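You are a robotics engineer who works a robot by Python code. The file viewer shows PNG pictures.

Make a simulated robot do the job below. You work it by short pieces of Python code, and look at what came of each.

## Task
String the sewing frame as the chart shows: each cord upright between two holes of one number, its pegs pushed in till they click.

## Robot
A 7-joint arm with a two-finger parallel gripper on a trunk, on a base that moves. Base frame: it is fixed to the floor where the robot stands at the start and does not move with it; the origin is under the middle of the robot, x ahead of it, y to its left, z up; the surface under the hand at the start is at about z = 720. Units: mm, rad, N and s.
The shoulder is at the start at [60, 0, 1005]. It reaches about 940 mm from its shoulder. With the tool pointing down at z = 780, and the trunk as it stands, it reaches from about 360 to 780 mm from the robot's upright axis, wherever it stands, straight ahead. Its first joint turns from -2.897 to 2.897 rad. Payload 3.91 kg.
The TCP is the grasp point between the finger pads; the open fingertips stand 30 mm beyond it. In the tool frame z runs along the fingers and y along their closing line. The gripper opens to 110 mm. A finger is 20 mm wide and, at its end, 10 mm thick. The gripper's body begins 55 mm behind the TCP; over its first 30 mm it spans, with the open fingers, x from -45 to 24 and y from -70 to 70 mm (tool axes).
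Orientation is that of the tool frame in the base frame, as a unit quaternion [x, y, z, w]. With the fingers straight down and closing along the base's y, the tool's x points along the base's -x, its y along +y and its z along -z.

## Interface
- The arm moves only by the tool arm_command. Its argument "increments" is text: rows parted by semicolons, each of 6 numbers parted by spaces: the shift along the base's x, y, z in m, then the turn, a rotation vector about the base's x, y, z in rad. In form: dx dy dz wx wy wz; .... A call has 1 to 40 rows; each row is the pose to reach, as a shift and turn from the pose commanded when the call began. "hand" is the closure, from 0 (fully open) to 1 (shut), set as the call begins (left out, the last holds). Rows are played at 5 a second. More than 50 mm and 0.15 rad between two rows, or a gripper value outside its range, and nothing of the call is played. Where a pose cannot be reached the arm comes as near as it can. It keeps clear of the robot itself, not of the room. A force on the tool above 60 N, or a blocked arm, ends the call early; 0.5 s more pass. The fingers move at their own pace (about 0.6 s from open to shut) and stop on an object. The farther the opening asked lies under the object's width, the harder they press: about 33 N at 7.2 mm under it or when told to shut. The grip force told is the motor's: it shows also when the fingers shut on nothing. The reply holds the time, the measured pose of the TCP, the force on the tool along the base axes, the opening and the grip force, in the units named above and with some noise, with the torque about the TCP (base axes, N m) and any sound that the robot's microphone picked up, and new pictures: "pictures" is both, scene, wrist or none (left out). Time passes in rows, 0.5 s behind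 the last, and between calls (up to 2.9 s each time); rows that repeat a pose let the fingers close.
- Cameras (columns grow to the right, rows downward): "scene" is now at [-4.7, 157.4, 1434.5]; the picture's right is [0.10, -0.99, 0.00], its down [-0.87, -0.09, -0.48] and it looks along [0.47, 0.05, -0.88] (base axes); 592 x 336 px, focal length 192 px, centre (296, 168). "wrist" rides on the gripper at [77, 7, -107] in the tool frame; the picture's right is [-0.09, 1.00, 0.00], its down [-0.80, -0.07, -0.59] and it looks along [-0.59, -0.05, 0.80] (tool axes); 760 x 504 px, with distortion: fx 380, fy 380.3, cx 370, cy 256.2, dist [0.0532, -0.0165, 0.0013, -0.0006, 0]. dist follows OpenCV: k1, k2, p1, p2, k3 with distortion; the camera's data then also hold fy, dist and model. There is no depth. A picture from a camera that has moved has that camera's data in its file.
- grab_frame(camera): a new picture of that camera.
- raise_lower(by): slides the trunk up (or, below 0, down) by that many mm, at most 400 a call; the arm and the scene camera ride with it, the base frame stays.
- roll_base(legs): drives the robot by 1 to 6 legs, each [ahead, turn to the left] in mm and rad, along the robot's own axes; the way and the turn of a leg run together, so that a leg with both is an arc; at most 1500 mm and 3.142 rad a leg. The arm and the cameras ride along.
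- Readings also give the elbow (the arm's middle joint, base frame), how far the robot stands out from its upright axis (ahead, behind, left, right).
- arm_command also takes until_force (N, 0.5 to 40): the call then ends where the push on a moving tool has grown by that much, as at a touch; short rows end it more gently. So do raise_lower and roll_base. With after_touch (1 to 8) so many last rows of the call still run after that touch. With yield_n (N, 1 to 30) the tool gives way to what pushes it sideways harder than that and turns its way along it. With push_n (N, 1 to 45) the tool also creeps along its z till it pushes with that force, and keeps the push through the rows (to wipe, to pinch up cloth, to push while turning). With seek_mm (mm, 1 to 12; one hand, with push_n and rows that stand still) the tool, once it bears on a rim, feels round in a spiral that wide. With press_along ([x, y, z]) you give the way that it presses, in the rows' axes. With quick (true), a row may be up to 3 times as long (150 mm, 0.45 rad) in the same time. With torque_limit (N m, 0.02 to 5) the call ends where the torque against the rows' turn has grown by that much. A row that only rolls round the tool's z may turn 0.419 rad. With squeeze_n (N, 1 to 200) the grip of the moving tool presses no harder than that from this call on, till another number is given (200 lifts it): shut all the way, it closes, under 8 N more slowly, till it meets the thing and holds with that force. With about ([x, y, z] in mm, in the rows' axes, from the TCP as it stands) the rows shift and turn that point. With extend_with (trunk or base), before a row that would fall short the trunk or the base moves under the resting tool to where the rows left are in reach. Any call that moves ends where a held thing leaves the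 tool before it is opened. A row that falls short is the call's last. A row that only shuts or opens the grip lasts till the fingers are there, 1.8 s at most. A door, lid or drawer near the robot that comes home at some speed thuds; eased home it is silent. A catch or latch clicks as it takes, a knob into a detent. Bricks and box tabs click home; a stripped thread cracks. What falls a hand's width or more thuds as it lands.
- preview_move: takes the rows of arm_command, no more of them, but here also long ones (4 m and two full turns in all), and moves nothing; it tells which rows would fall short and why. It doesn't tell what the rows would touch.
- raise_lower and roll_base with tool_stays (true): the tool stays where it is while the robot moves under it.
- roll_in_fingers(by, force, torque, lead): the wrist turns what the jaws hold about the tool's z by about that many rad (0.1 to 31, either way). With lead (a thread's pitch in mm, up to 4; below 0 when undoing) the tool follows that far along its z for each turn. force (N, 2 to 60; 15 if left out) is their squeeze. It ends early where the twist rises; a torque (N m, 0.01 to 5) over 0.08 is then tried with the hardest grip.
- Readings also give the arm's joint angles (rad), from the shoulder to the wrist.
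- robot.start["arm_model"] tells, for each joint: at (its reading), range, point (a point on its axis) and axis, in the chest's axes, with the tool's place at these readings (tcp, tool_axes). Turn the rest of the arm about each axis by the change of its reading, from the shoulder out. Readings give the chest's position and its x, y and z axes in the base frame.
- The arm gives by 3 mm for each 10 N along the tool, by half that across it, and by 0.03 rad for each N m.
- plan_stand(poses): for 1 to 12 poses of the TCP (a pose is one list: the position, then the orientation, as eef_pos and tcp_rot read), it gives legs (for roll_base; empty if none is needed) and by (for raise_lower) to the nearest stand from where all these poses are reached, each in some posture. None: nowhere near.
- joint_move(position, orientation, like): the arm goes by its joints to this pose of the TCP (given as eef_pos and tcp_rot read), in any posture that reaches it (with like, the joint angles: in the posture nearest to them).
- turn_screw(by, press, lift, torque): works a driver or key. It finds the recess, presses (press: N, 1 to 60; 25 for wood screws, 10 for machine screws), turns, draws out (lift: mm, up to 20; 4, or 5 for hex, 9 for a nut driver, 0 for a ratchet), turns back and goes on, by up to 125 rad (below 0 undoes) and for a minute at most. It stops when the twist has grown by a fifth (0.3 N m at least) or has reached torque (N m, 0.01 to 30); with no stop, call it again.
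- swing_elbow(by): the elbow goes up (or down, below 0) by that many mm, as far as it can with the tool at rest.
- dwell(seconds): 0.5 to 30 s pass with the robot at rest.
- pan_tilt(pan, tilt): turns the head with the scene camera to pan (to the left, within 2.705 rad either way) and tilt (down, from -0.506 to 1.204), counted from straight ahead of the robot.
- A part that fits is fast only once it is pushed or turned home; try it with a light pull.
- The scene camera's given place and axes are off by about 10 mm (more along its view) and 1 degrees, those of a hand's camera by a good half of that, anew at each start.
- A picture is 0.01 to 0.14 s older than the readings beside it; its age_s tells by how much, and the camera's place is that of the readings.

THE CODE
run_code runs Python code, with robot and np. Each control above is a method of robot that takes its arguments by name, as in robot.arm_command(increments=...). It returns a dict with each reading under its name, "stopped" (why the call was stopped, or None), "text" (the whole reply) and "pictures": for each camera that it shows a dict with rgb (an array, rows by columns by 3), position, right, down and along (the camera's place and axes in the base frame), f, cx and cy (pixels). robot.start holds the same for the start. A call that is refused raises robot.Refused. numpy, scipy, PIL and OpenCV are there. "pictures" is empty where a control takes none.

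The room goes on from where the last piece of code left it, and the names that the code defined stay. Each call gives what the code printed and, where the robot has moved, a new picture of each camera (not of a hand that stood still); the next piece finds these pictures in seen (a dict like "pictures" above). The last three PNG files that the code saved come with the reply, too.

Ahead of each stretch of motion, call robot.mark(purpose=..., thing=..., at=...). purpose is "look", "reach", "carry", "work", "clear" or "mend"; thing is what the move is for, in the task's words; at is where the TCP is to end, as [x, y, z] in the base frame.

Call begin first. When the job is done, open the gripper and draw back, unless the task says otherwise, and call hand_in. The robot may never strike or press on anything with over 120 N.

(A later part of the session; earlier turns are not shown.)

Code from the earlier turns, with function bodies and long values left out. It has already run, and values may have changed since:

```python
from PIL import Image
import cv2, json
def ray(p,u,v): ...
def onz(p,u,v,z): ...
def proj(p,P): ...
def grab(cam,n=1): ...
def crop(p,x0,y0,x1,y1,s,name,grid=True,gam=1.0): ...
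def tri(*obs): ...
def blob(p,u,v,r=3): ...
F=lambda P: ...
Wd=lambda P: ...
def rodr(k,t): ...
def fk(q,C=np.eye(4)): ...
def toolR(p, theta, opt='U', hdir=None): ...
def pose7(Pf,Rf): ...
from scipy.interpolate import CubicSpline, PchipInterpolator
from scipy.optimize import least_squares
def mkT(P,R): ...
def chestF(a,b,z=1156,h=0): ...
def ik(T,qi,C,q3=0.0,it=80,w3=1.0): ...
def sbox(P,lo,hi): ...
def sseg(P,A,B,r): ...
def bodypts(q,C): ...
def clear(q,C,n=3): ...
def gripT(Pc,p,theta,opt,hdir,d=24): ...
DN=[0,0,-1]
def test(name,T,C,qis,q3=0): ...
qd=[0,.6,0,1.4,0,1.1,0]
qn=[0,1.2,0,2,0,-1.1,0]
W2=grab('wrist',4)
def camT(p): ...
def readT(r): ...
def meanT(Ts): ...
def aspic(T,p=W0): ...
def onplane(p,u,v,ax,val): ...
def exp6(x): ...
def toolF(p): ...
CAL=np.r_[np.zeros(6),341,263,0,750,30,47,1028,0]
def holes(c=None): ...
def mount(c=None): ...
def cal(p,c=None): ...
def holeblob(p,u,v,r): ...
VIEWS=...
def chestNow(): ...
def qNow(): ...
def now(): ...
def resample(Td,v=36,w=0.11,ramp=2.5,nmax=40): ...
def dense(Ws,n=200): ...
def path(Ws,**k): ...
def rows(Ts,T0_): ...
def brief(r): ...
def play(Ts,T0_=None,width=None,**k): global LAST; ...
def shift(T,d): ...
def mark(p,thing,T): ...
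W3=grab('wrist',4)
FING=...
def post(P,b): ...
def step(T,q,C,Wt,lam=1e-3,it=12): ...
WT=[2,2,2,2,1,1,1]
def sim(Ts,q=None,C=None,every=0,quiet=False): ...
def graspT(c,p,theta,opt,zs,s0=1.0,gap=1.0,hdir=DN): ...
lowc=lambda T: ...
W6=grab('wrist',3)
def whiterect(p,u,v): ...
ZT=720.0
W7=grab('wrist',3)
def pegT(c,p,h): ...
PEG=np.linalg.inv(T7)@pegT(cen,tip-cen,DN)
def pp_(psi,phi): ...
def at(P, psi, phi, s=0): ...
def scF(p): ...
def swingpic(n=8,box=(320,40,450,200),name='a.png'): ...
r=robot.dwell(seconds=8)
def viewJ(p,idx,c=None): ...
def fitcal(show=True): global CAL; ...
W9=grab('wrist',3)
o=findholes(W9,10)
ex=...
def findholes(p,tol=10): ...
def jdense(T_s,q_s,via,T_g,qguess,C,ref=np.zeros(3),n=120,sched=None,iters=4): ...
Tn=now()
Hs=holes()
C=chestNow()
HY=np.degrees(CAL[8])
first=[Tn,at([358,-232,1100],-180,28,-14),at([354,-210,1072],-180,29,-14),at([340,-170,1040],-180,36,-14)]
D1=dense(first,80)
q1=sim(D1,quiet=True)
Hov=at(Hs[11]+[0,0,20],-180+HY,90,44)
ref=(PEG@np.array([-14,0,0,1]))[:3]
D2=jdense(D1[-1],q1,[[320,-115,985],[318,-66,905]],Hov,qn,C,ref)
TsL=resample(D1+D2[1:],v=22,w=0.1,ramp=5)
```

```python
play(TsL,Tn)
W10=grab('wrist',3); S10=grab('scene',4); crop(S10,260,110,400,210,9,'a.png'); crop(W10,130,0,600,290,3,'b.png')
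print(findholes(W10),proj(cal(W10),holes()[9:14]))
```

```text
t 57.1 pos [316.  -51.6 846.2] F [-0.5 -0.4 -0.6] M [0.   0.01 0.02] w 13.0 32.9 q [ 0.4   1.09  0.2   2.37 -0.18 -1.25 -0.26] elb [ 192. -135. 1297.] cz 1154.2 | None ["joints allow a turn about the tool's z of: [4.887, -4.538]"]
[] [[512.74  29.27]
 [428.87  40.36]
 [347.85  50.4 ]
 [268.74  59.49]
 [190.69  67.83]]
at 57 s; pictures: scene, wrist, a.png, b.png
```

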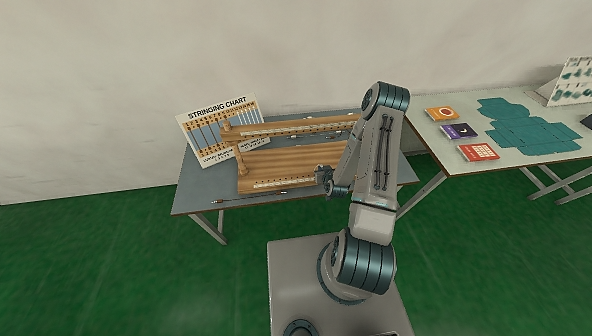

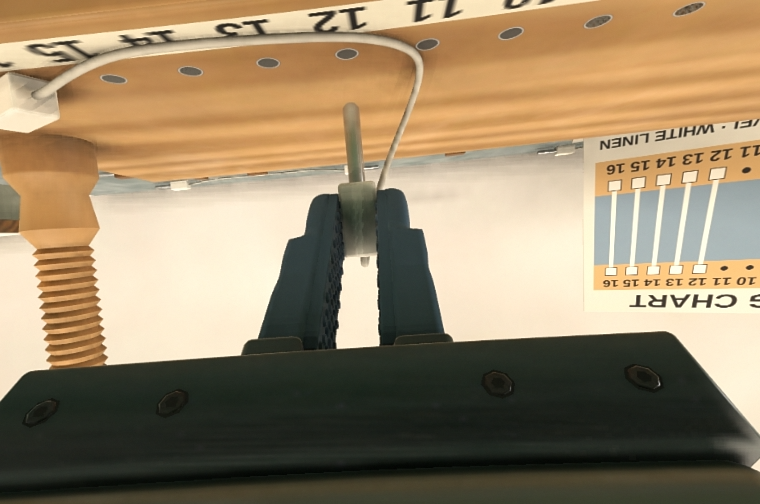

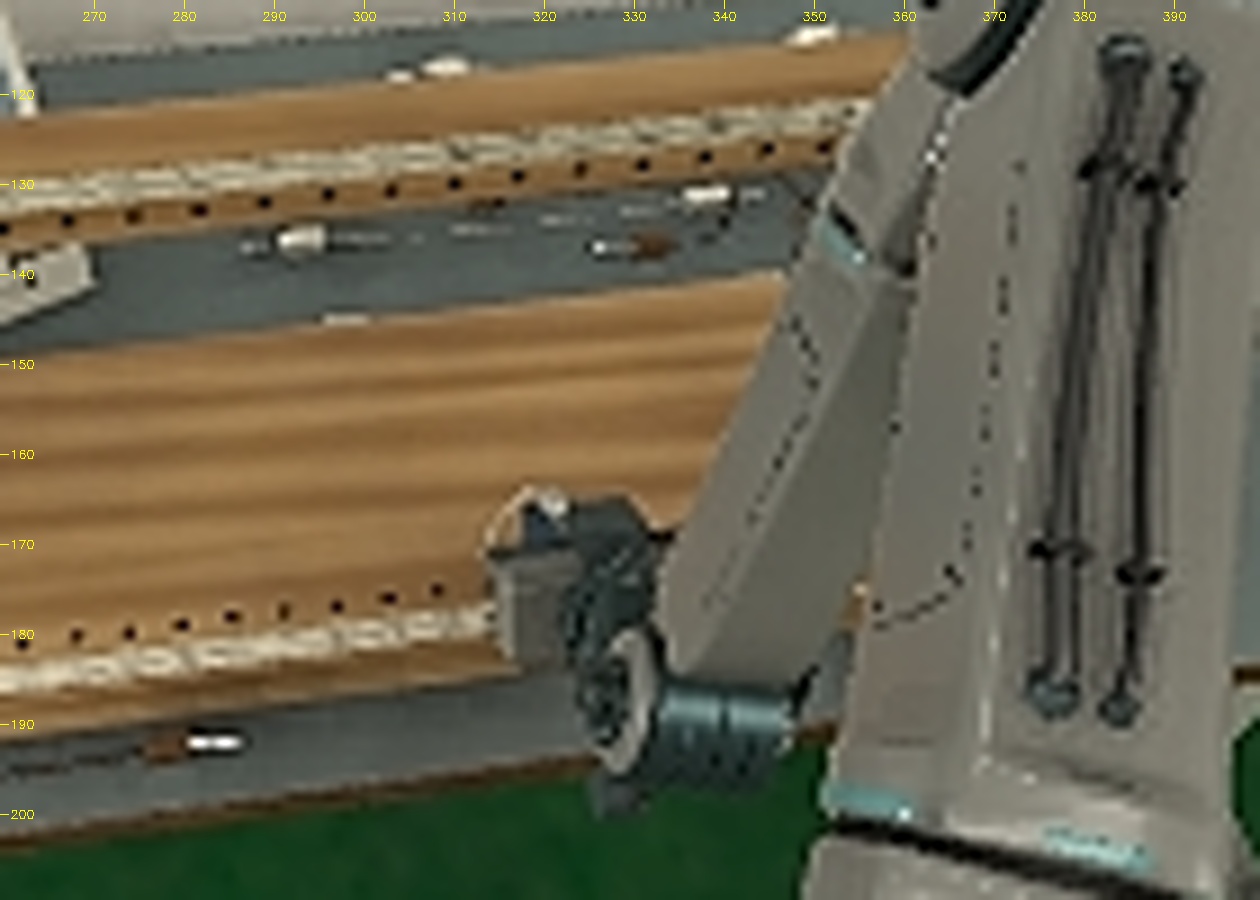

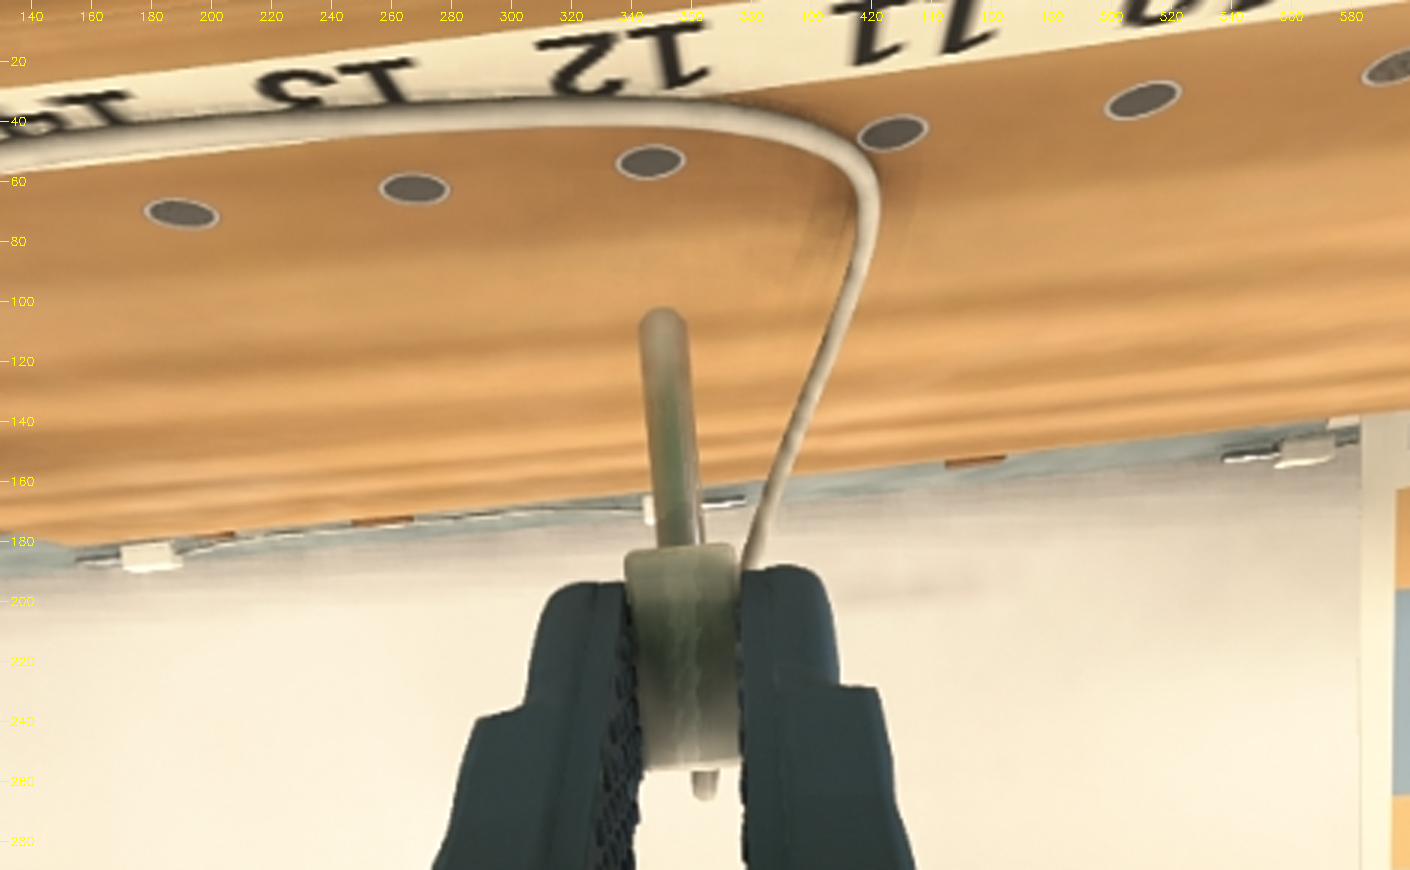

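```python
def findholes(p,tol=10):
    q=cal(p); Hs=holes(); uv=proj(q,Hs); g=p['rgb'].astype(float)[:,:,0]; out=[]
    bg=cv2.medianBlur(p['rgb'][:,:,0].copy(),61).astype(float)
    n,l,st,ce=cv2.connectedComponentsWithStats(((g<0.68*bg)&(bg>70)).astype(np.uint8))
    for i,(P,(u,v)) in enumerate(zip(Hs,uv)):
        D=P-q['position']; d=D@q['along']
        if d<30 or np.linalg.norm(D)>1.75*d or not(8<u<752 and 5<v<345) or n<2: continue
        if (i>=16 and D[0]<15) or (i<16 and D[2]>-8): continue
        k=1+np.argmin(np.hypot(ce[1:,0]-u,ce[1:,1]-v))
        if np.hypot(*(ce[k]-[u,v]))>tol: continue
        t=np.linspace(0,2*np.pi,24,endpoint=False); ring=P+3.6*(np.c_[np.cos(t),np.sin(t),0*t] if i<16 else np.c_[0*t,np.cos(t),np.sin(t)]); rp=proj(q,ring); A=cv2.contourArea(rp.astype(np.float32))
        x,y,w,h,ar=st[k]
        if not(0.65*A<ar<1.4*A+8) or x<2 or y<2 or x+w>758 or abs(w-np.ptp(rp[:,0]))>0.12*w+1.5 or abs(h-np.ptp(rp[:,1]))>0.12*h+2: continue
        m=cv2.dilate((l==k).astype(np.uint8),np.ones((3,3),np.uint8))>0; m2=(cv2.dilate(m.astype(np.uint8),np.ones((5,5),np.uint8))>0)&~m
        b=np.median(g[m2]); lo_=np.percentile(g[l==k],50)
        if np.percentile(g[m2],5)<0.7*b: continue
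        wt=np.clip((0.82*b-g[m])/max(0.82*b-lo_-0.08*b,5),0,1); ys,xs=np.nonzero(m)
        out.append((i,((wt*xs).sum()/wt.sum(),(wt*ys).sum()/wt.sum())))
    return out
def locate(p,obs=None,show=True):
    """tool pose relative to the frame model, refined on the holes in view"""
    obs=findholes(p) if obs is None else obs; T=toolF(p); M=mount(); Hs=holes()[[i for i,_ in obs]]
    if not obs: print('no holes'); return T
    f=lambda x:np.r_[x[:3]/1.0,x[3:]/0.002,((proj(aspic(T@exp6(x)@M),Hs)-[b for _,b in obs])/0.25).ravel()]
    s=least_squares(f,np.zeros(6),loss='soft_l1',f_scale=2,x_scale=[1,1,1,.002,.002,.002]); T2=T@exp6(s.x)
    if show: print('holes',[i%16+1 for i,_ in obs],'shift',T2[:3,3]-T[:3,3],s.x[3:]*1000,'rms px',(np.sqrt(np.mean(s.fun[6:]**2))*.25).round(2))
    return T2
o=findholes(W10); VIEWS.append((W10,o)); fitcal(); Tl=locate(W10)
c7=cal(W7); T7=toolF(W7); cen=onz(c7,359.3,218.8,ZT+14)-[0,0,7]; tip=onz(c7,350.3,102.3,ZT+7); PEG=np.linalg.inv(T7)@pegT(cen,tip-cen,DN); print(PEG,np.linalg.norm(tip-cen))
for w in (W6,W7): print(lowc(toolF(w)))
tp=(Tl@PEG@np.array([43.5,0,0,1]))[:3]; print('tip-hole',tp-holes()[11],'axis',(Tl@PEG)[:3,0])
```

```text
mount [ 3.8  -2.61  8.81] [-3.79  2.15  2.89] frame [338.9  278.56] 0.0176 [ 769.17   29.99   47.46 1043.79   -0.07] rms 0.48
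6 [-0.03  0.51] [0.09 0.11]
15 [-1.01 -0.51] [0.1  0.14]
6 [ 1.06 -0.84] [0.19 0.13]
holes [8, 9, 10, 12, 13, 14, 15] shift [-0.05  0.51 -0.22] [1.18 0.02 0.19] rms px 0.09
[[ 0.84  0.01 -0.55 -1.63]
 [-0.01  1.    0.    0.35]
 [ 0.55  0.    0.84 27.43]
 [ 0.    0.    0.    1.  ]] 43.75567085026776
721.0783330854475
720.2690500152958
tip-hole [-1.54 -0.1  18.34] axis [ 0.  0. -1.]
at 57 s; pictures: none, as the robot has not moved
```

```python
HY=np.degrees(CAL[8]); H=holes()[11]
mark('work','white cord, lower peg into hole 12',at(H,-180+HY,90,14))
Ts=[at(H+[0,0,z],-180+HY,90,43.7) for z in (14,9,4,0,-4,-9,-14,-19,-23,-27,-30,-33)]
play(Ts,Tl,until_force=8)
W11=grab('wrist',2); Tl=locate(W11); print('tip-hole',(Tl@PEG@np.array([43.7,0,0,1]))[:3]-H); crop(W11,200,60,520,290,4,'a.png')
```

```text
t 59.7 pos [318.1 -49.3 804.9] F [-3.4 -0.6 -8.5] M [-0.03  0.15 -0.02] w 13.0 33.0 q [ 0.39  1.2   0.18  2.29 -0.21 -1.27 -0.26] elb [ 207. -137. 1258.] cz 1154.0 | stopped in row 11: the force on the tool changed by as much as was asked; the commanded pose now lies on the row's line, as far along as the tool got ["joints allow a turn about the tool's z of: [4.887, -4.363]", "stopped in row 11: the force on the tool changed by as much as was asked; the commanded pose now lies on the row's line, as far along as the tool got"]
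no holes
tip-hole [ -0.37   0.44 -22.33]
at 60 s; pictures: scene, wrist, a.png
```

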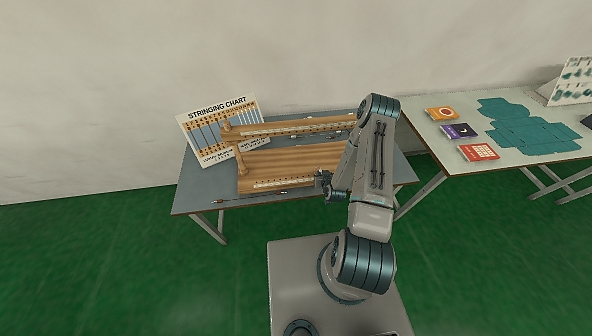

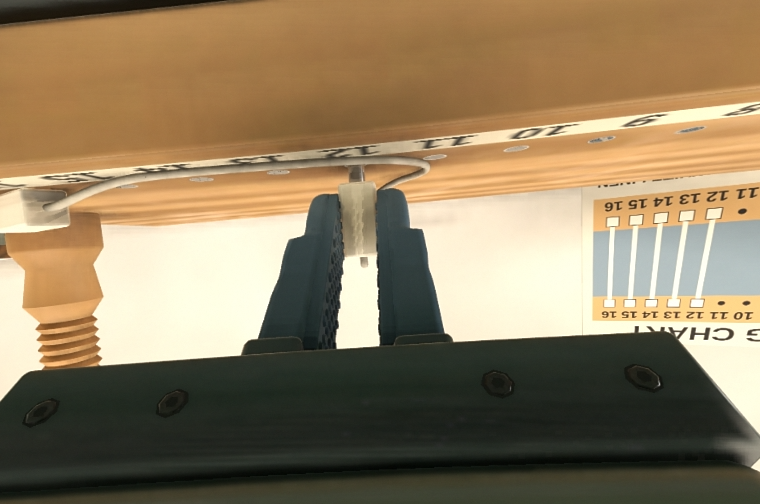

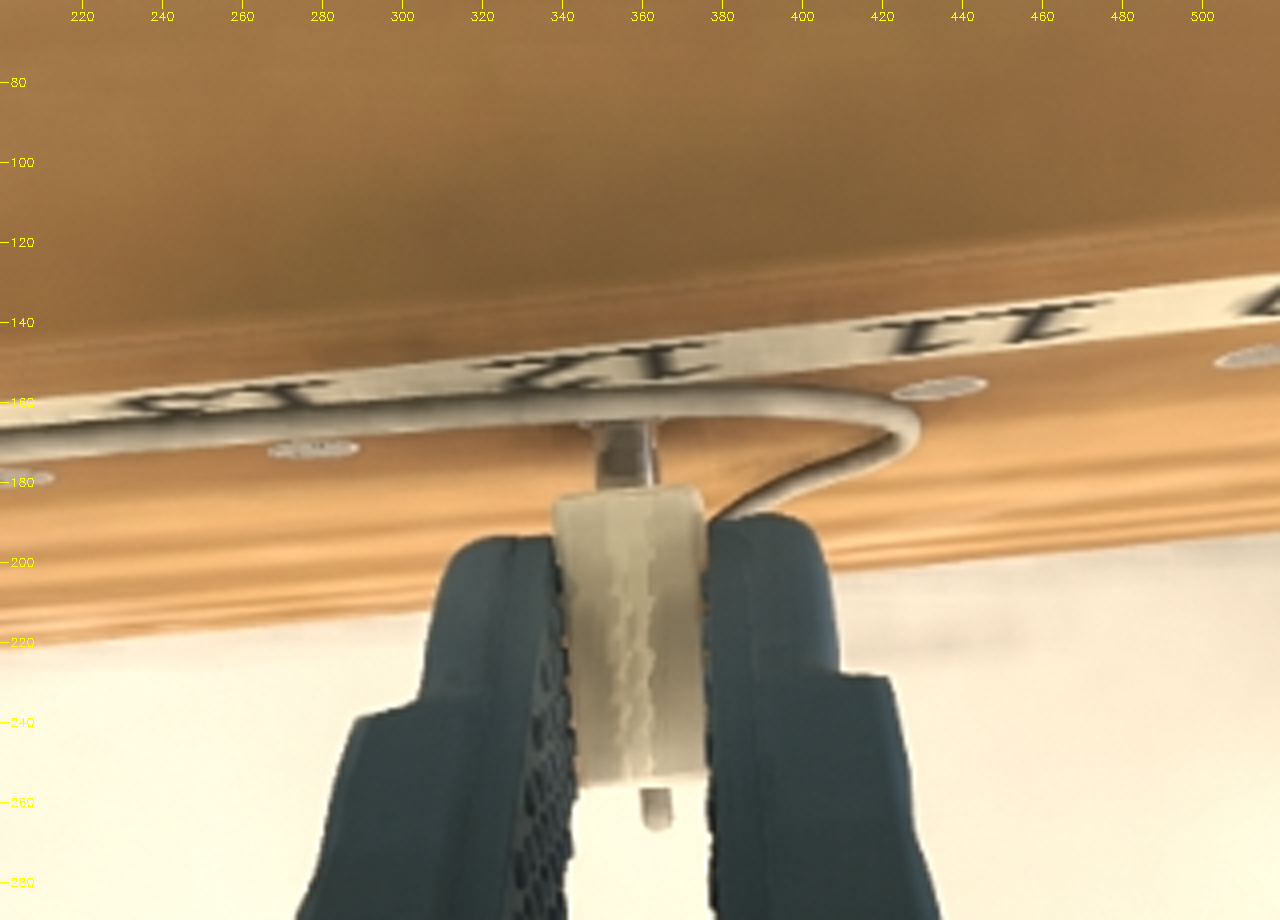

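```python
Tn=now(); play([shift(Tn,[-0.3,0,-z]) for z in (2,4,6,8,9.5,11,12.5,14)],Tn,until_force=32)
W11=grab('wrist',2); Tl=toolF(W11); print('tip-hole',(Tl@PEG@np.array([43.7,0,0,1]))[:3]-H); crop(W11,200,60,520,290,4,'a.png')
```

```text
t 61.6 pos [316.4 -50.9 798.1] F [-2.6 -0.1  8.6] M [-0.05 -0.13  0.02] w 13.0 32.9 q [ 0.39  1.23  0.17  2.27 -0.21 -1.3  -0.26] elb [ 211. -134. 1244.] cz 1153.8 | None ["joints allow a turn about the tool's z of: [4.887, -4.189]", 'heard: snap']
tip-hole [ -1.32   1.1  -29.31]
at 62 s; pictures: scene, wrist, a.png
```

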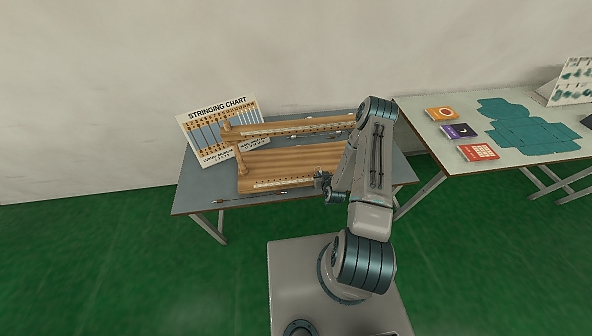

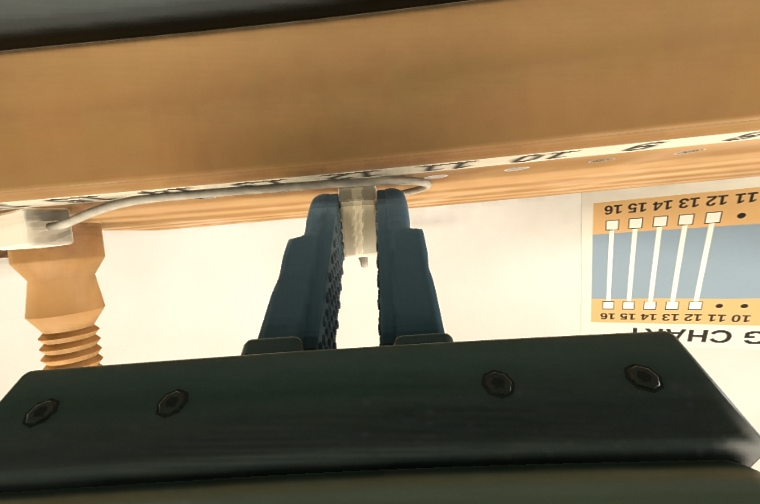

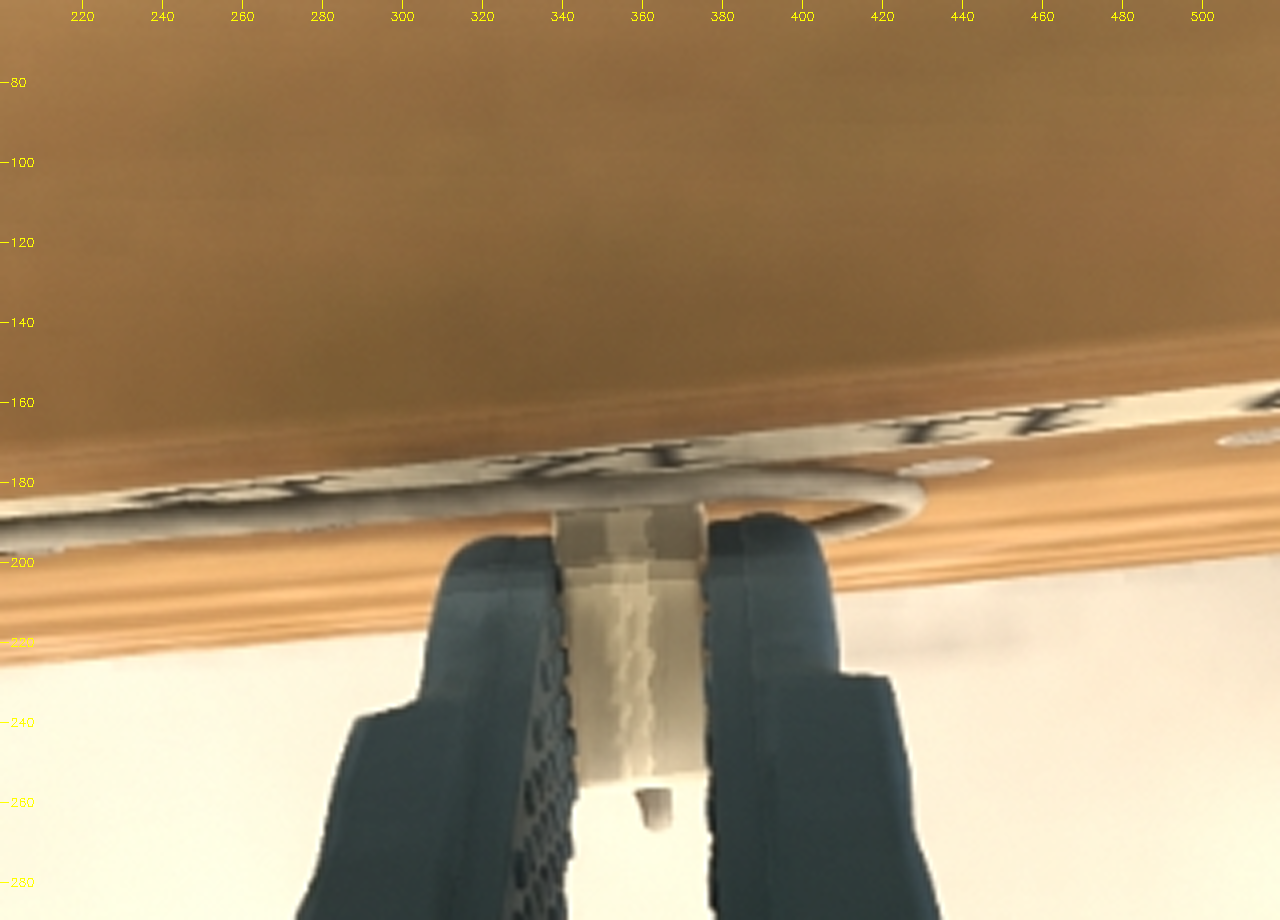

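```python
Tn=now(); play([shift(Tn,[0.4,0,z]) for z in (3,5.5,7,7)],Tn)
print('tip-hole',(now()@PEG@np.array([43.7,0,0,1]))[:3]-H)
c10=cal(W10); print(onz(c10,38,96,776)); crop(W10,0,40,140,160,8,'a.png')
```

```text
t 62.5 pos [317.2 -52.2 799.3] F [-3.2  0.3 -9.1] M [-0.04  0.17 -0.03] w 13.0 32.9 q [ 0.39  1.22  0.17  2.28 -0.21 -1.28 -0.26] elb [ 209. -135. 1247.] cz 1153.7 | None ["joints allow a turn about the tool's z of: [4.887, -4.189]"]
tip-hole [ -0.78  -0.16 -28.02]
[ 335.91 -165.82  776.  ]
at 63 s; pictures: scene, wrist, a.png
```

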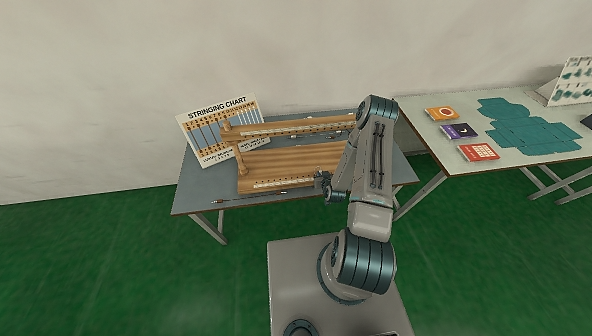

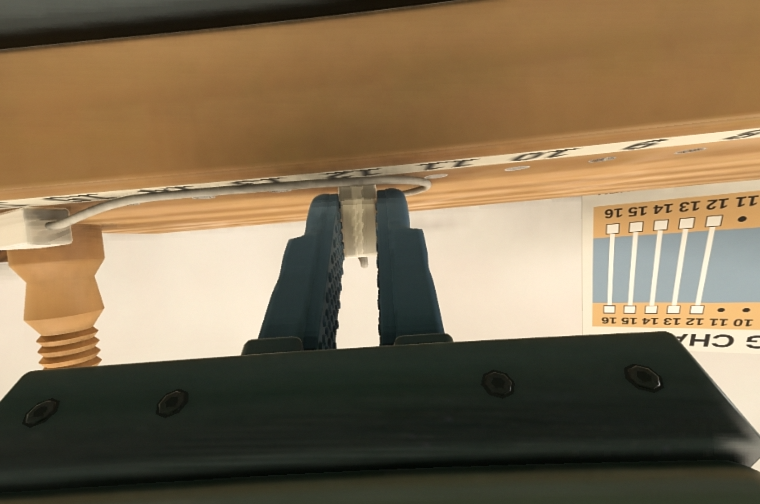

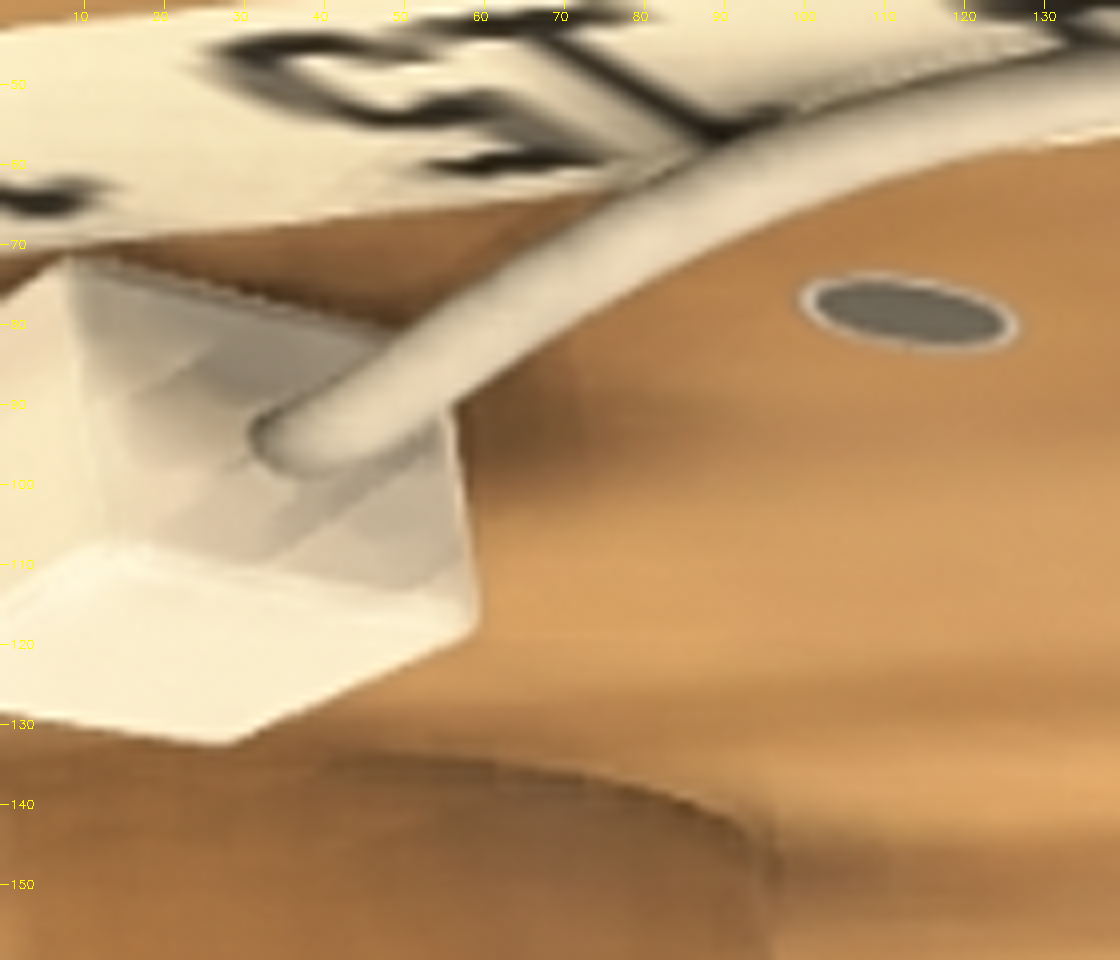

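```python
W12=grab('wrist',3); crop(np.hstack([W11['rgb'][160:270,320:400],W12['rgb'][160:270,320:400]]),0,0,160,110,9,'a.png',grid=False)
ZB=CAL[9]
a_=onz(c10,59,118,ZB+14);b_=onz(c10,27,132.5,ZB+14);c_=onz(c10,12,107,ZB+14);print(a_,b_,c_,np.linalg.norm(a_-b_),np.linalg.norm(a_-c_))
```

```text
[ 339.45 -162.26  783.17] [ 352.07 -186.48  783.17] [ 325.67 -166.48  783.17] 27.30906157139235 14.416489395116685
at 63 s; pictures: a.png
```

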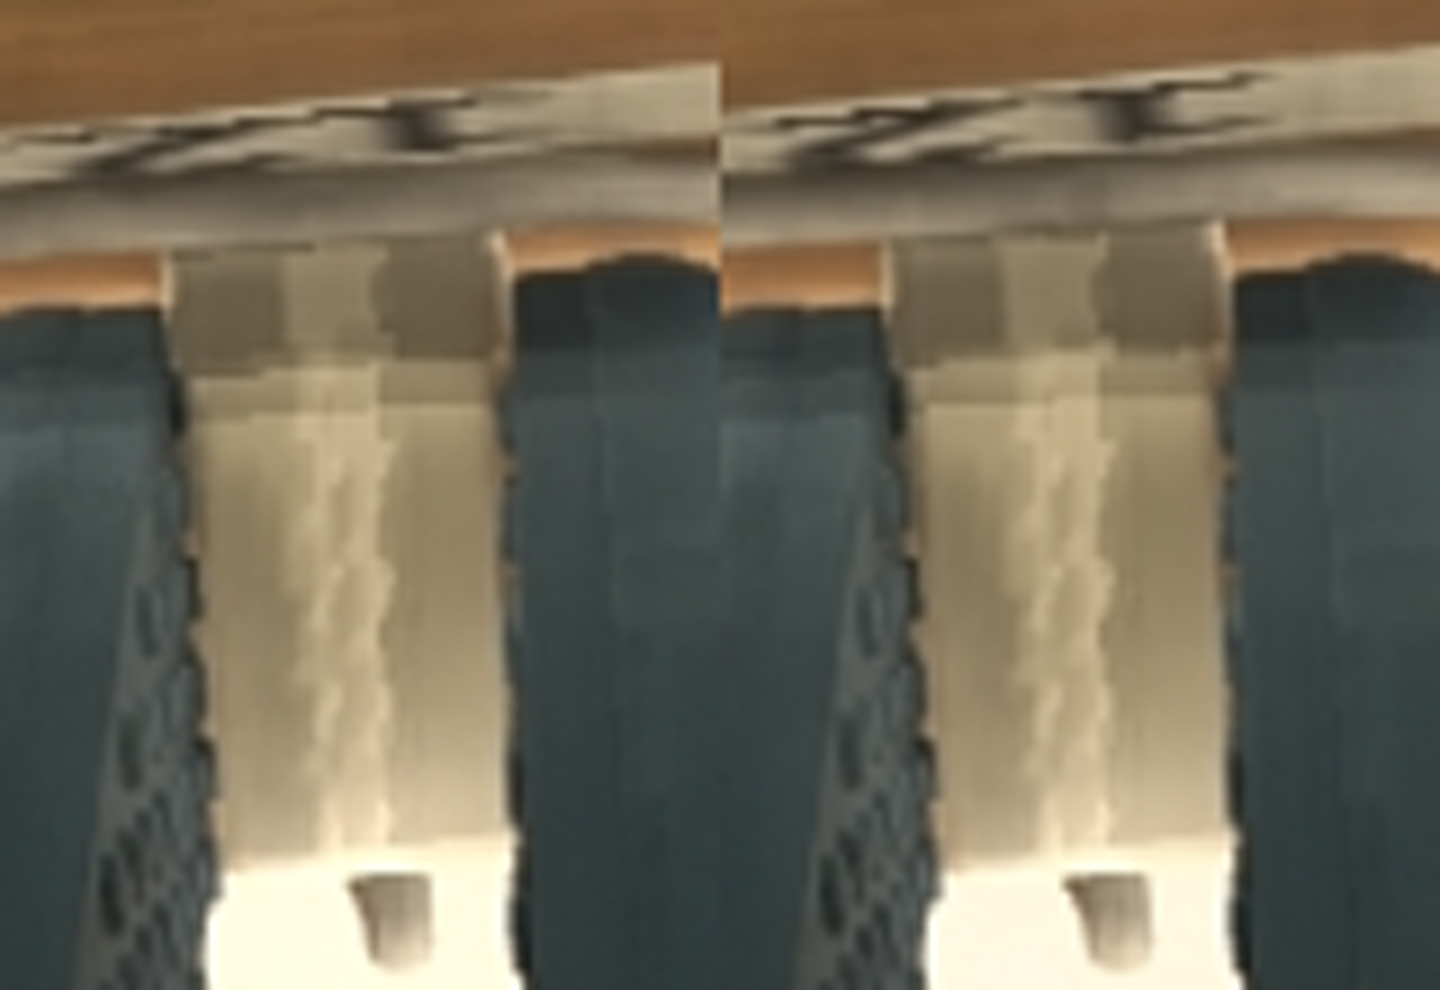

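```python
Tn=now(); play([shift(Tn,[0.3,0,z]) for z in (-4,-7,-8,-8,-3.7)],Tn)
print('tip-hole',(now()@PEG@np.array([43.7,0,0,1]))[:3]-H)
pB=np.array([0.42,-0.907,0]); cB=np.array([334,-165,ZB+7])+14*pB; print(cB)
GB=graspT(cB,pB,28,'U',ZB,s0=-1.5); PB=shift(GB,[-12,12,70])
Tn=now(); C=chestNow(); back=shift(Tn,[-22,0,14])
D1=dense([Tn,back],20); q1=sim(D1,quiet=True)
D2=jdense(back,q1,[[278,-85,850]],PB,qd,C); Ts=resample(D1+D2[1:],w=0.13); sim(Ts,every=2); sim(path([PB,GB]),sim(Ts,quiet=True))
```

```text
t 63.8 pos [316.7 -52.1 798.8] F [-4.1  0.9  0.2] M [-0.01  0.04  0.03] w 13.0 33.1 q [ 0.39  1.23  0.17  2.28 -0.21 -1.29 -0.26] elb [ 210. -136. 1245.] cz 1154.8 | None ["joints allow a turn about the tool's z of: [4.887, -4.189]"]
tip-hole [ -1.36   0.86 -28.36]
[ 339.88 -177.7   776.17]
0 [313. -51. 800.] [ 0.39  1.23  0.17  2.29 -0.22 -1.3  -0.26]
2 [291. -54. 816.] [ 0.44  1.18  0.16  2.37 -0.27 -1.29 -0.19]
4 [285. -61. 826.] [ 0.53  1.1   0.18  2.38 -0.41 -1.1   0.06]
6 [281. -70. 837.] [ 0.63  1.03  0.21  2.36 -0.58 -0.88  0.35]
8 [278. -81. 847.] [ 0.73  0.96  0.28  2.32 -0.77 -0.61  0.71]
10 [279. -95. 856.] [ 0.85  0.92  0.41  2.24 -1.   -0.3   1.12]
12 [ 286. -111.  863.] [ 0.99  0.96  0.61  2.17 -1.12  0.02  1.43]
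14 [ 294. -122.  867.] [ 0.69  0.83  0.39  2.14 -1.09  0.11  1.59]
16 [ 304. -135.  870.] [ 0.29  0.78  0.04  2.11 -1.24  0.14  1.96]
18 [ 317. -148.  871.] [-0.06  0.83 -0.27  2.09 -1.57  0.16  2.55]
20 [ 321. -152.  871.] [-0.08  0.85 -0.28  2.09 -1.68  0.21  2.72]
rows 21 end q [-0.08  0.85 -0.28  2.09 -1.68  0.21  2.72] max dq 0.3 err 0.0 lim 0.19 ['hand-bar 33@18', 'wrist-bar 44@19', 'flange-bar 50@19', 'fore-bar 51@19', 'hand-board 65@0']
rows 4 end q [-0.    1.03 -0.21  1.97 -1.96  0.26  2.99] max dq 0.14 err 0.0 lim 0.01 ['wrist-bar 38@1', 'hand-bar 39@0', 'fore-bar 44@3', 'flange-bar 50@0', 'hand-postR 62@3']
at 64 s; pictures: scene, wrist
```

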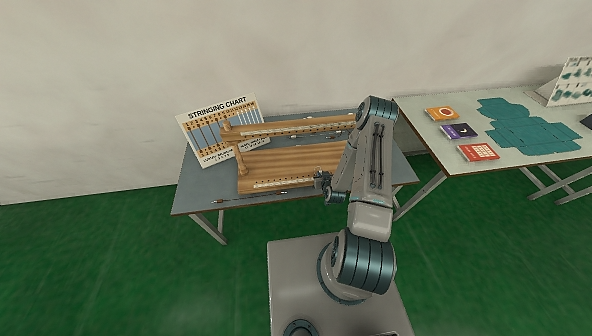

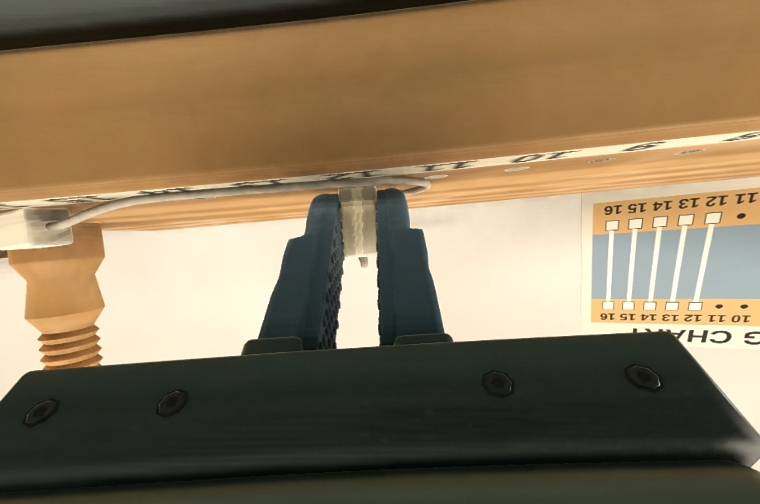

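```python
def fromq(T,C,neg,q3=0):
    best=None
    for q5 in (-1.2,0,1.2):
      for q7 in (-1.5,0,1.5):
        q,e=ik(T,[0,1.0,0,1.9,q5,-0.7 if neg else 0.7,q7],C,q3,it=40)
        if e<1 and (q[5]<0)==neg and (best is None or abs(q[4])+abs(q[6])<abs(best[4])+abs(best[6])): best=q
    return best
gq=fromq(PB,C,True); print(gq)
D2=jdense(back,q1,[[278,-85,850]],PB,gq,C); Ts=resample(D1+D2[1:],w=0.13); q=sim(Ts,every=2); q=sim(path([PB,GB]),q)
PEGs=PEG; PEG=np.linalg.inv(GB)@pegT(cB,pB,DN); H=holes()[27]; Top=at(H+[-15,0,0],HY,0,43.7)
D3=jdense(GB,q,[[332,-160,830],[312,-90,940],[305,-55,1025]],Top,qd,C,PEG[:3,3]); sim(resample(D3),q,every=2); PEG=PEGs
```

```text
[ 0.15  0.83 -0.    2.09  1.44 -0.41 -0.5 ]
0 [313. -51. 800.] [ 0.39  1.23  0.17  2.28 -0.22 -1.3  -0.26]
2 [289. -56. 819.] [ 0.39  1.16  0.17  2.39 -0.13 -1.3  -0.29]
4 [279. -75. 842.] [ 0.33  1.01  0.22  2.44  0.23 -1.13 -0.35]
6 [279. -95. 856.] [ 0.29  0.92  0.24  2.39  0.58 -0.96 -0.41]
8 [ 288. -115.  864.] [ 0.28  0.87  0.24  2.3   0.89 -0.81 -0.46]
10 [ 302. -133.  869.] [ 0.3   0.85  0.23  2.2   1.14 -0.68 -0.51]
12 [ 317. -148.  871.] [ 0.33  0.84  0.23  2.11  1.35 -0.58 -0.54]
14 [ 321. -152.  871.] [ 0.35  0.84  0.23  2.09  1.4  -0.56 -0.55]
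rows 15 end q [ 0.35  0.84  0.23  2.09  1.4  -0.56 -0.55] max dq 0.19 err 0.0 lim 0.13 ['hand-bar 33@14', 'wrist-bar 44@14', 'flange-bar 50@14', 'fore-bar 51@14', 'hand-board 64@0']
rows 4 end q [ 0.35  1.03  0.2   1.97  1.25 -0.57 -0.43] max dq 0.08 err 0.0 lim 0.49 ['wrist-bar 38@1', 'hand-bar 39@0', 'fore-bar 45@1', 'flange-bar 50@0', 'hand-postR 62@3']
0 [ 333. -163.  804.] [ 0.35  1.02  0.2   1.98  1.23 -0.56 -0.42]
2 [ 324. -153.  846.] [ 0.42  0.89  0.23  2.11  1.01 -0.46 -0.33]
4 [ 312. -131.  896.] [ 0.55  0.74  0.33  2.24  0.71 -0.34 -0.23]
6 [ 301. -103.  942.] [ 0.7   0.62  0.46  2.32  0.47 -0.21 -0.18]
8 [294. -80. 989.] [ 0.79  0.49  0.57  2.36  0.34 -0.09 -0.21]
10 [ 290.  -63. 1030.] [ 0.74  0.35  0.56  2.38  0.28  0.01 -0.28]
12 [ 297.  -53. 1060.] [ 0.5   0.24  0.36  2.35  0.17  0.1  -0.28]
14 [ 314.  -52. 1069.] [ 0.41  0.25  0.28  2.3   0.08  0.13 -0.24]
rows 15 end q [ 0.41  0.25  0.28  2.3   0.08  0.13 -0.24] max dq 0.15 err 0.0 lim 0.19 ['hand-bar 38@3', 'wrist-bar 42@0', 'fore-bar 47@0', 'flange-bar 56@0', 'hand-postR 63@0']
at 64 s; pictures: none, as the robot has not moved
```

```python
mark('reach','free peg of the white cord at 12',GB)
play([shift(Tn,[-0.6,0,0])]*3+Ts,Tn,width=30)
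W13=grab('wrist',3); Tl=locate(W13); print(proj(cal(W13),[cB,cB+43.7*pB])); crop(W13,250,90,490,330,5,'a.png')
```

```text
t 67.9 pos [ 323.  -151.2  870.2] F [-0.1  0.5  0.2] M [-0.    0.01  0.02] w 29.8 0.2 q [ 0.3   0.84  0.18  2.08  1.44 -0.52 -0.57] elb [ 160.  -84. 1379.] cz 1154.3 | None ["joints allow a turn about the tool's z of: [3.665, -2.443]"]
holes [15] shift [ 0.49  0.33 -0.03] [-0.2   0.04  0.1 ] rms px 0.01
[[366.64 116.84]
 [372.8  171.68]]
at 68 s; pictures: scene, wrist, a.png
```

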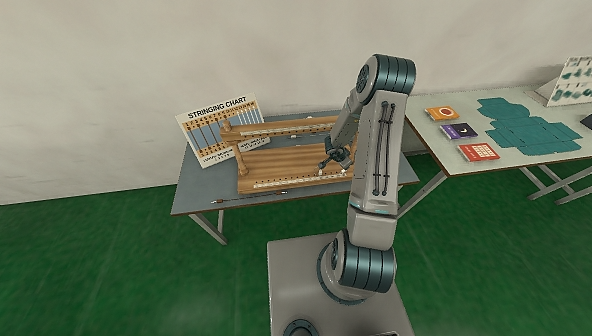

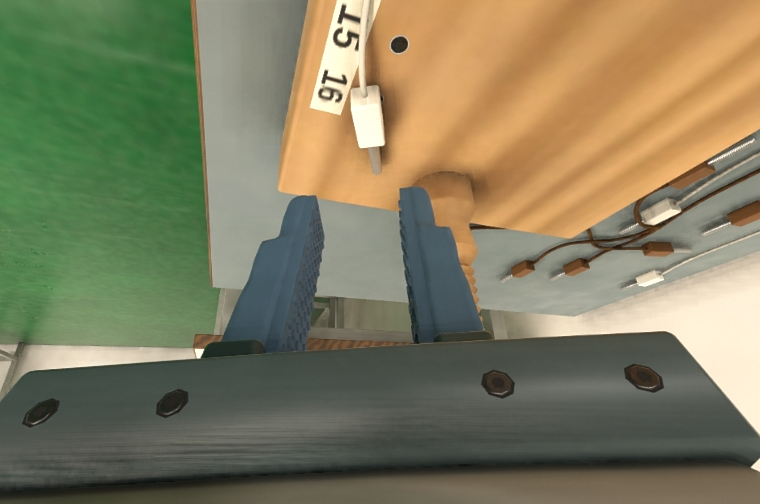

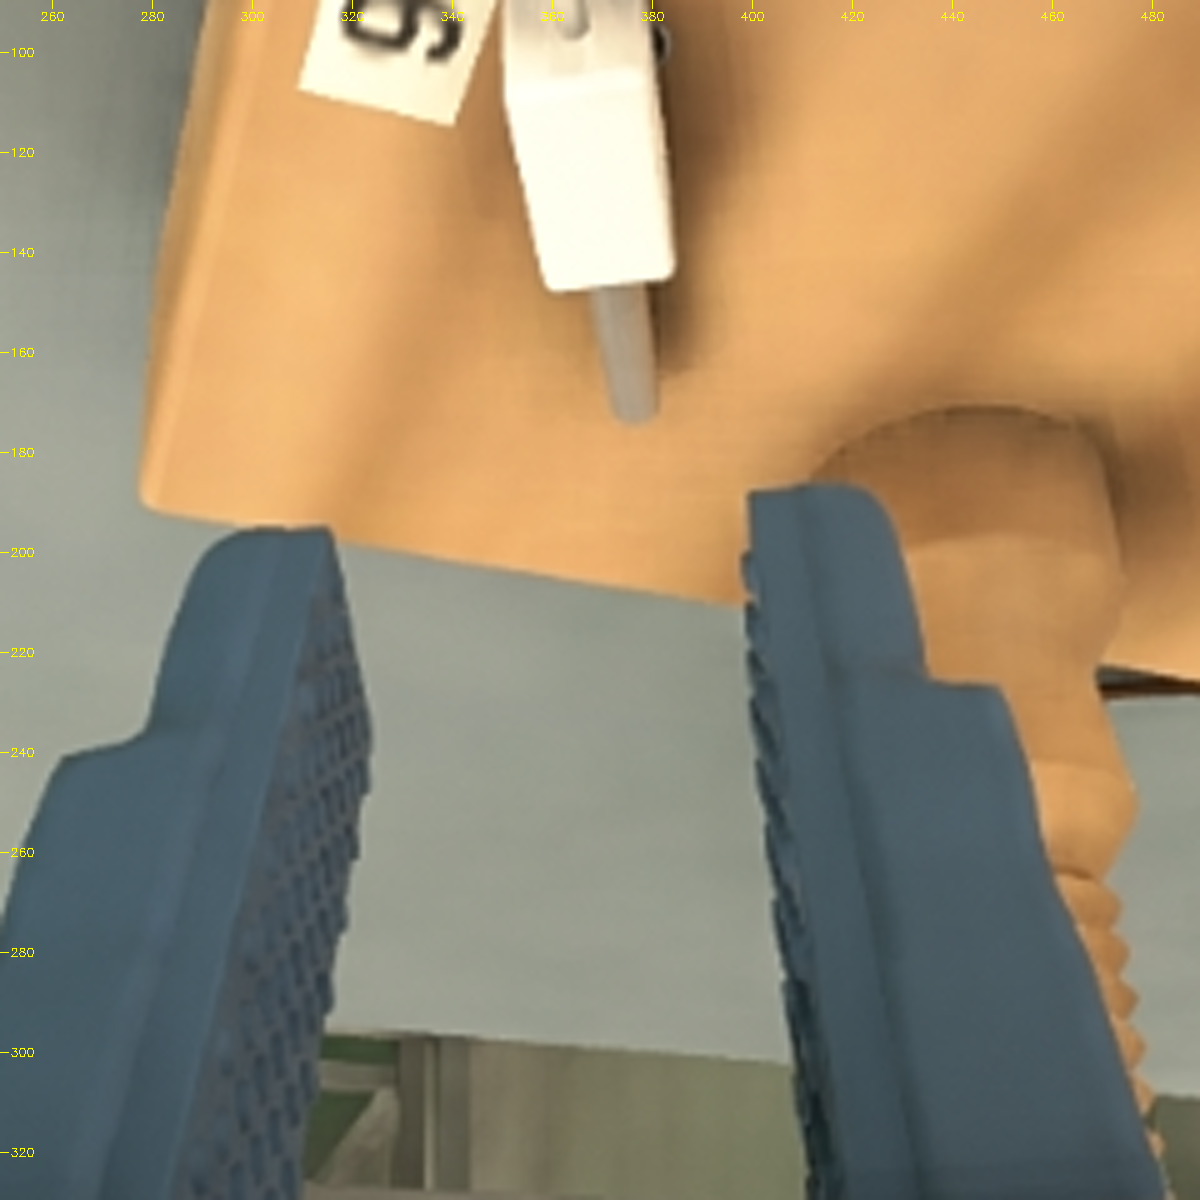

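```python
from scipy.ndimage import map_coordinates, gaussian_filter
from scipy.optimize import minimize
BOX=np.array([[x,y,z] for x in (-13.8,13.8) for y in (-6.8,6.8) for z in (-6.8,6.8)])
_t=np.linspace(0,2*np.pi,12,endpoint=False)
PIN=np.array([[x,r*np.cos(t),r*np.sin(t)] for x,r in ((14,2.75),(41.2,2.75),(43,1.9),(43.8,0.5)) for t in _t])
def hull(q,T,pts):
    uv=proj(q,pts@T[:3,:3].T+T[:3,3]).astype(np.float32); return cv2.convexHull(uv)[:,0]
def edgescore(q,im,T,off=1.3,pinw=0.5,skip=None):
    hb=hull(q,T,BOX); hp=hull(q,T,PIN); tot=0
    for h,o,w in ((hb,hp,1),(hp,hb,pinw)):
        e=np.roll(h,-1,0)-h; L=np.linalg.norm(e,axis=1); s=np.r_[0,np.cumsum(L)]; t=(np.arange(70)+.5)/70*s[-1]; i=np.searchsorted(s,t,'right')-1
        P=h[i]+e[i]*((t-s[i])/L[i])[:,None]; N=np.c_[e[i,1],-e[i,0]]/L[i][:,None]
        d=np.stack([map_coordinates(im[k],(P+off*N).T[::-1],order=1,mode='nearest')-map_coordinates(im[k],(P-off*N).T[::-1],order=1,mode='nearest') for k in range(3)],1)
        sc=np.sqrt(np.linalg.norm(d,axis=1)); keep=np.array([cv2.pointPolygonTest(o,(float(a),float(b)),False)<0 for a,b in P])
        tot+=w*(sc*keep).sum()/max(keep.sum(),1)
    return tot
def overlay(q,Ts,name,s=6,m=45):
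    hs=[hull(q,T,P) for T in Ts for P in (BOX,PIN)]; al=np.concatenate(hs); x0,y0=np.maximum(al.min(0).astype(int)-m,0); x1,y1=al.max(0).astype(int)+m
    a=cv2.resize(q['rgb'][y0:y1,x0:x1],None,fx=s,fy=s,interpolation=cv2.INTER_CUBIC).copy()
    for h in hs: cv2.polylines(a,[((h-[x0,y0]+.5)*s).astype(np.int32)],True,(255,0,0),1)
    Image.fromarray(a).save(name)
def view(p,T=None):
    q=aspic((toolF(p) if T is None else T)@mount()); q['rgb']=p['rgb']; return q
def dirv(y): return np.array([np.cos(y),np.sin(y),0])
def fitpeg(q,c,p,zs,rng=6,yr=0.25,name='a.png',s=5):
    mk=lambda x:pegT([x[0],x[1],zs+7],dirv(x[2]/30),DN); x0=np.array([c[0],c[1],np.arctan2(p[1],p[0])*30]); f=q['rgb'].astype(float)
    im=[gaussian_filter(f[:,:,k],1.5) for k in range(3)]
    G=[x0+[i,j,k*30] for i in np.arange(-rng,rng+.1,1.5) for j in np.arange(-rng,rng+.1,1.5) for k in np.arange(-yr,yr+.01,0.125)]
    sc=np.array([edgescore(q,im,mk(x),2.5) for x in G]); im=[gaussian_filter(f[:,:,k],0.6) for k in range(3)]; best=None
    for i in np.argsort(-sc)[:4]:
        r=minimize(lambda x:-edgescore(q,im,mk(x)),G[i],method='Nelder-Mead',options=dict(initial_simplex=G[i]+np.r_[np.zeros((1,3)),np.eye(3)*.8],xatol=.02,fatol=1e-3))
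        if best is None or r.fun<best.fun: best=r
    T=mk(best.x); print('peg',T[:3,3],'yaw',np.degrees(best.x[2]/30).round(1),'score',round(-best.fun,2))
    if name: overlay(q,[T],name,s)
    return T
TB=fitpeg(view(W13,Tl),cB,pB,ZB)
```

```text
peg [ 341.22 -177.93  776.17] yaw -62.4 score 16.03
at 68 s; pictures: a.png
```

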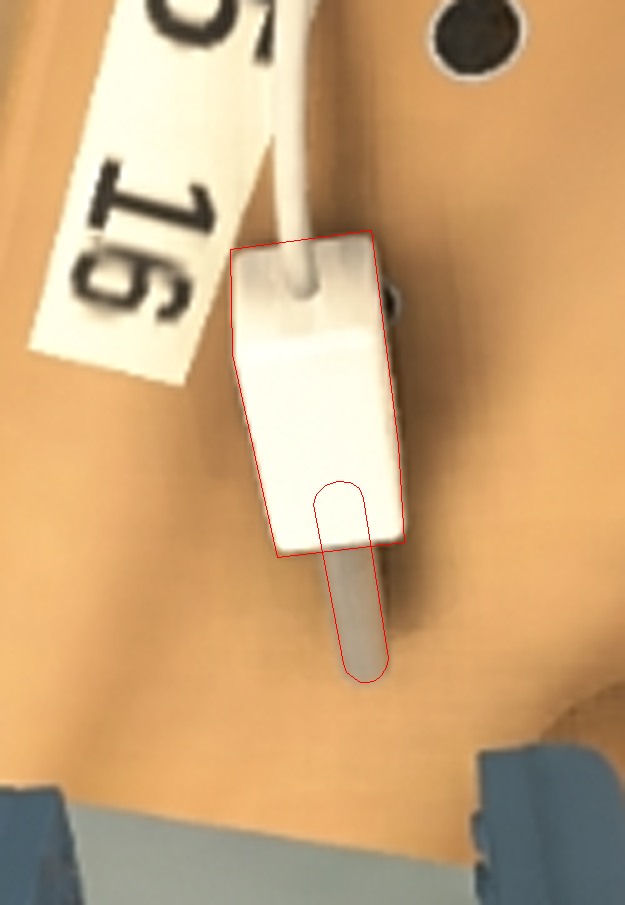

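```python
GB=graspT(TB[:3,3],TB[:3,0],28,'U',ZB,s0=1,gap=1.0)
Ts=path([Tl,shift(GB,[-1,1,22]),GB],ramp=3); play(Ts,Tl)
W14=grab('wrist',3); Tl=locate(W14); print('err',Tl[:3,3]-GB[:3,3],'low',lowc(Tl)-ZB); TB2=fitpeg(view(W14,Tl),TB[:3,3],TB[:3,0],ZB,rng=3,yr=0); print(np.linalg.inv(Tl)@TB2)
```

```text
t 69.2 pos [ 335.2 -168.6  801.5] F [-1.  -0.2 -0.8] M [-0.03  0.   -0.01] w 29.8 0.0 q [ 0.33  1.02  0.17  1.97  1.2  -0.53 -0.42] elb [ 193. -107. 1320.] cz 1154.8 | None ["joints allow a turn about the tool's z of: [4.363, -6.109]"]
holes [15] shift [ 1.43  2.06 -0.99] [-0.09  0.04  0.11] rms px 0.03
err [ 1.   -1.66 -0.32] low 0.687435340459956
peg [ 341.27 -177.76  776.17] yaw -62.9 score 14.32
[[-0.88  0.01  0.47  1.96]
 [-0.01 -1.    0.    0.03]
 [ 0.47 -0.    0.88 27.13]
 [ 0.    0.    0.    1.  ]]
at 69 s; pictures: scene, wrist, a.png
```

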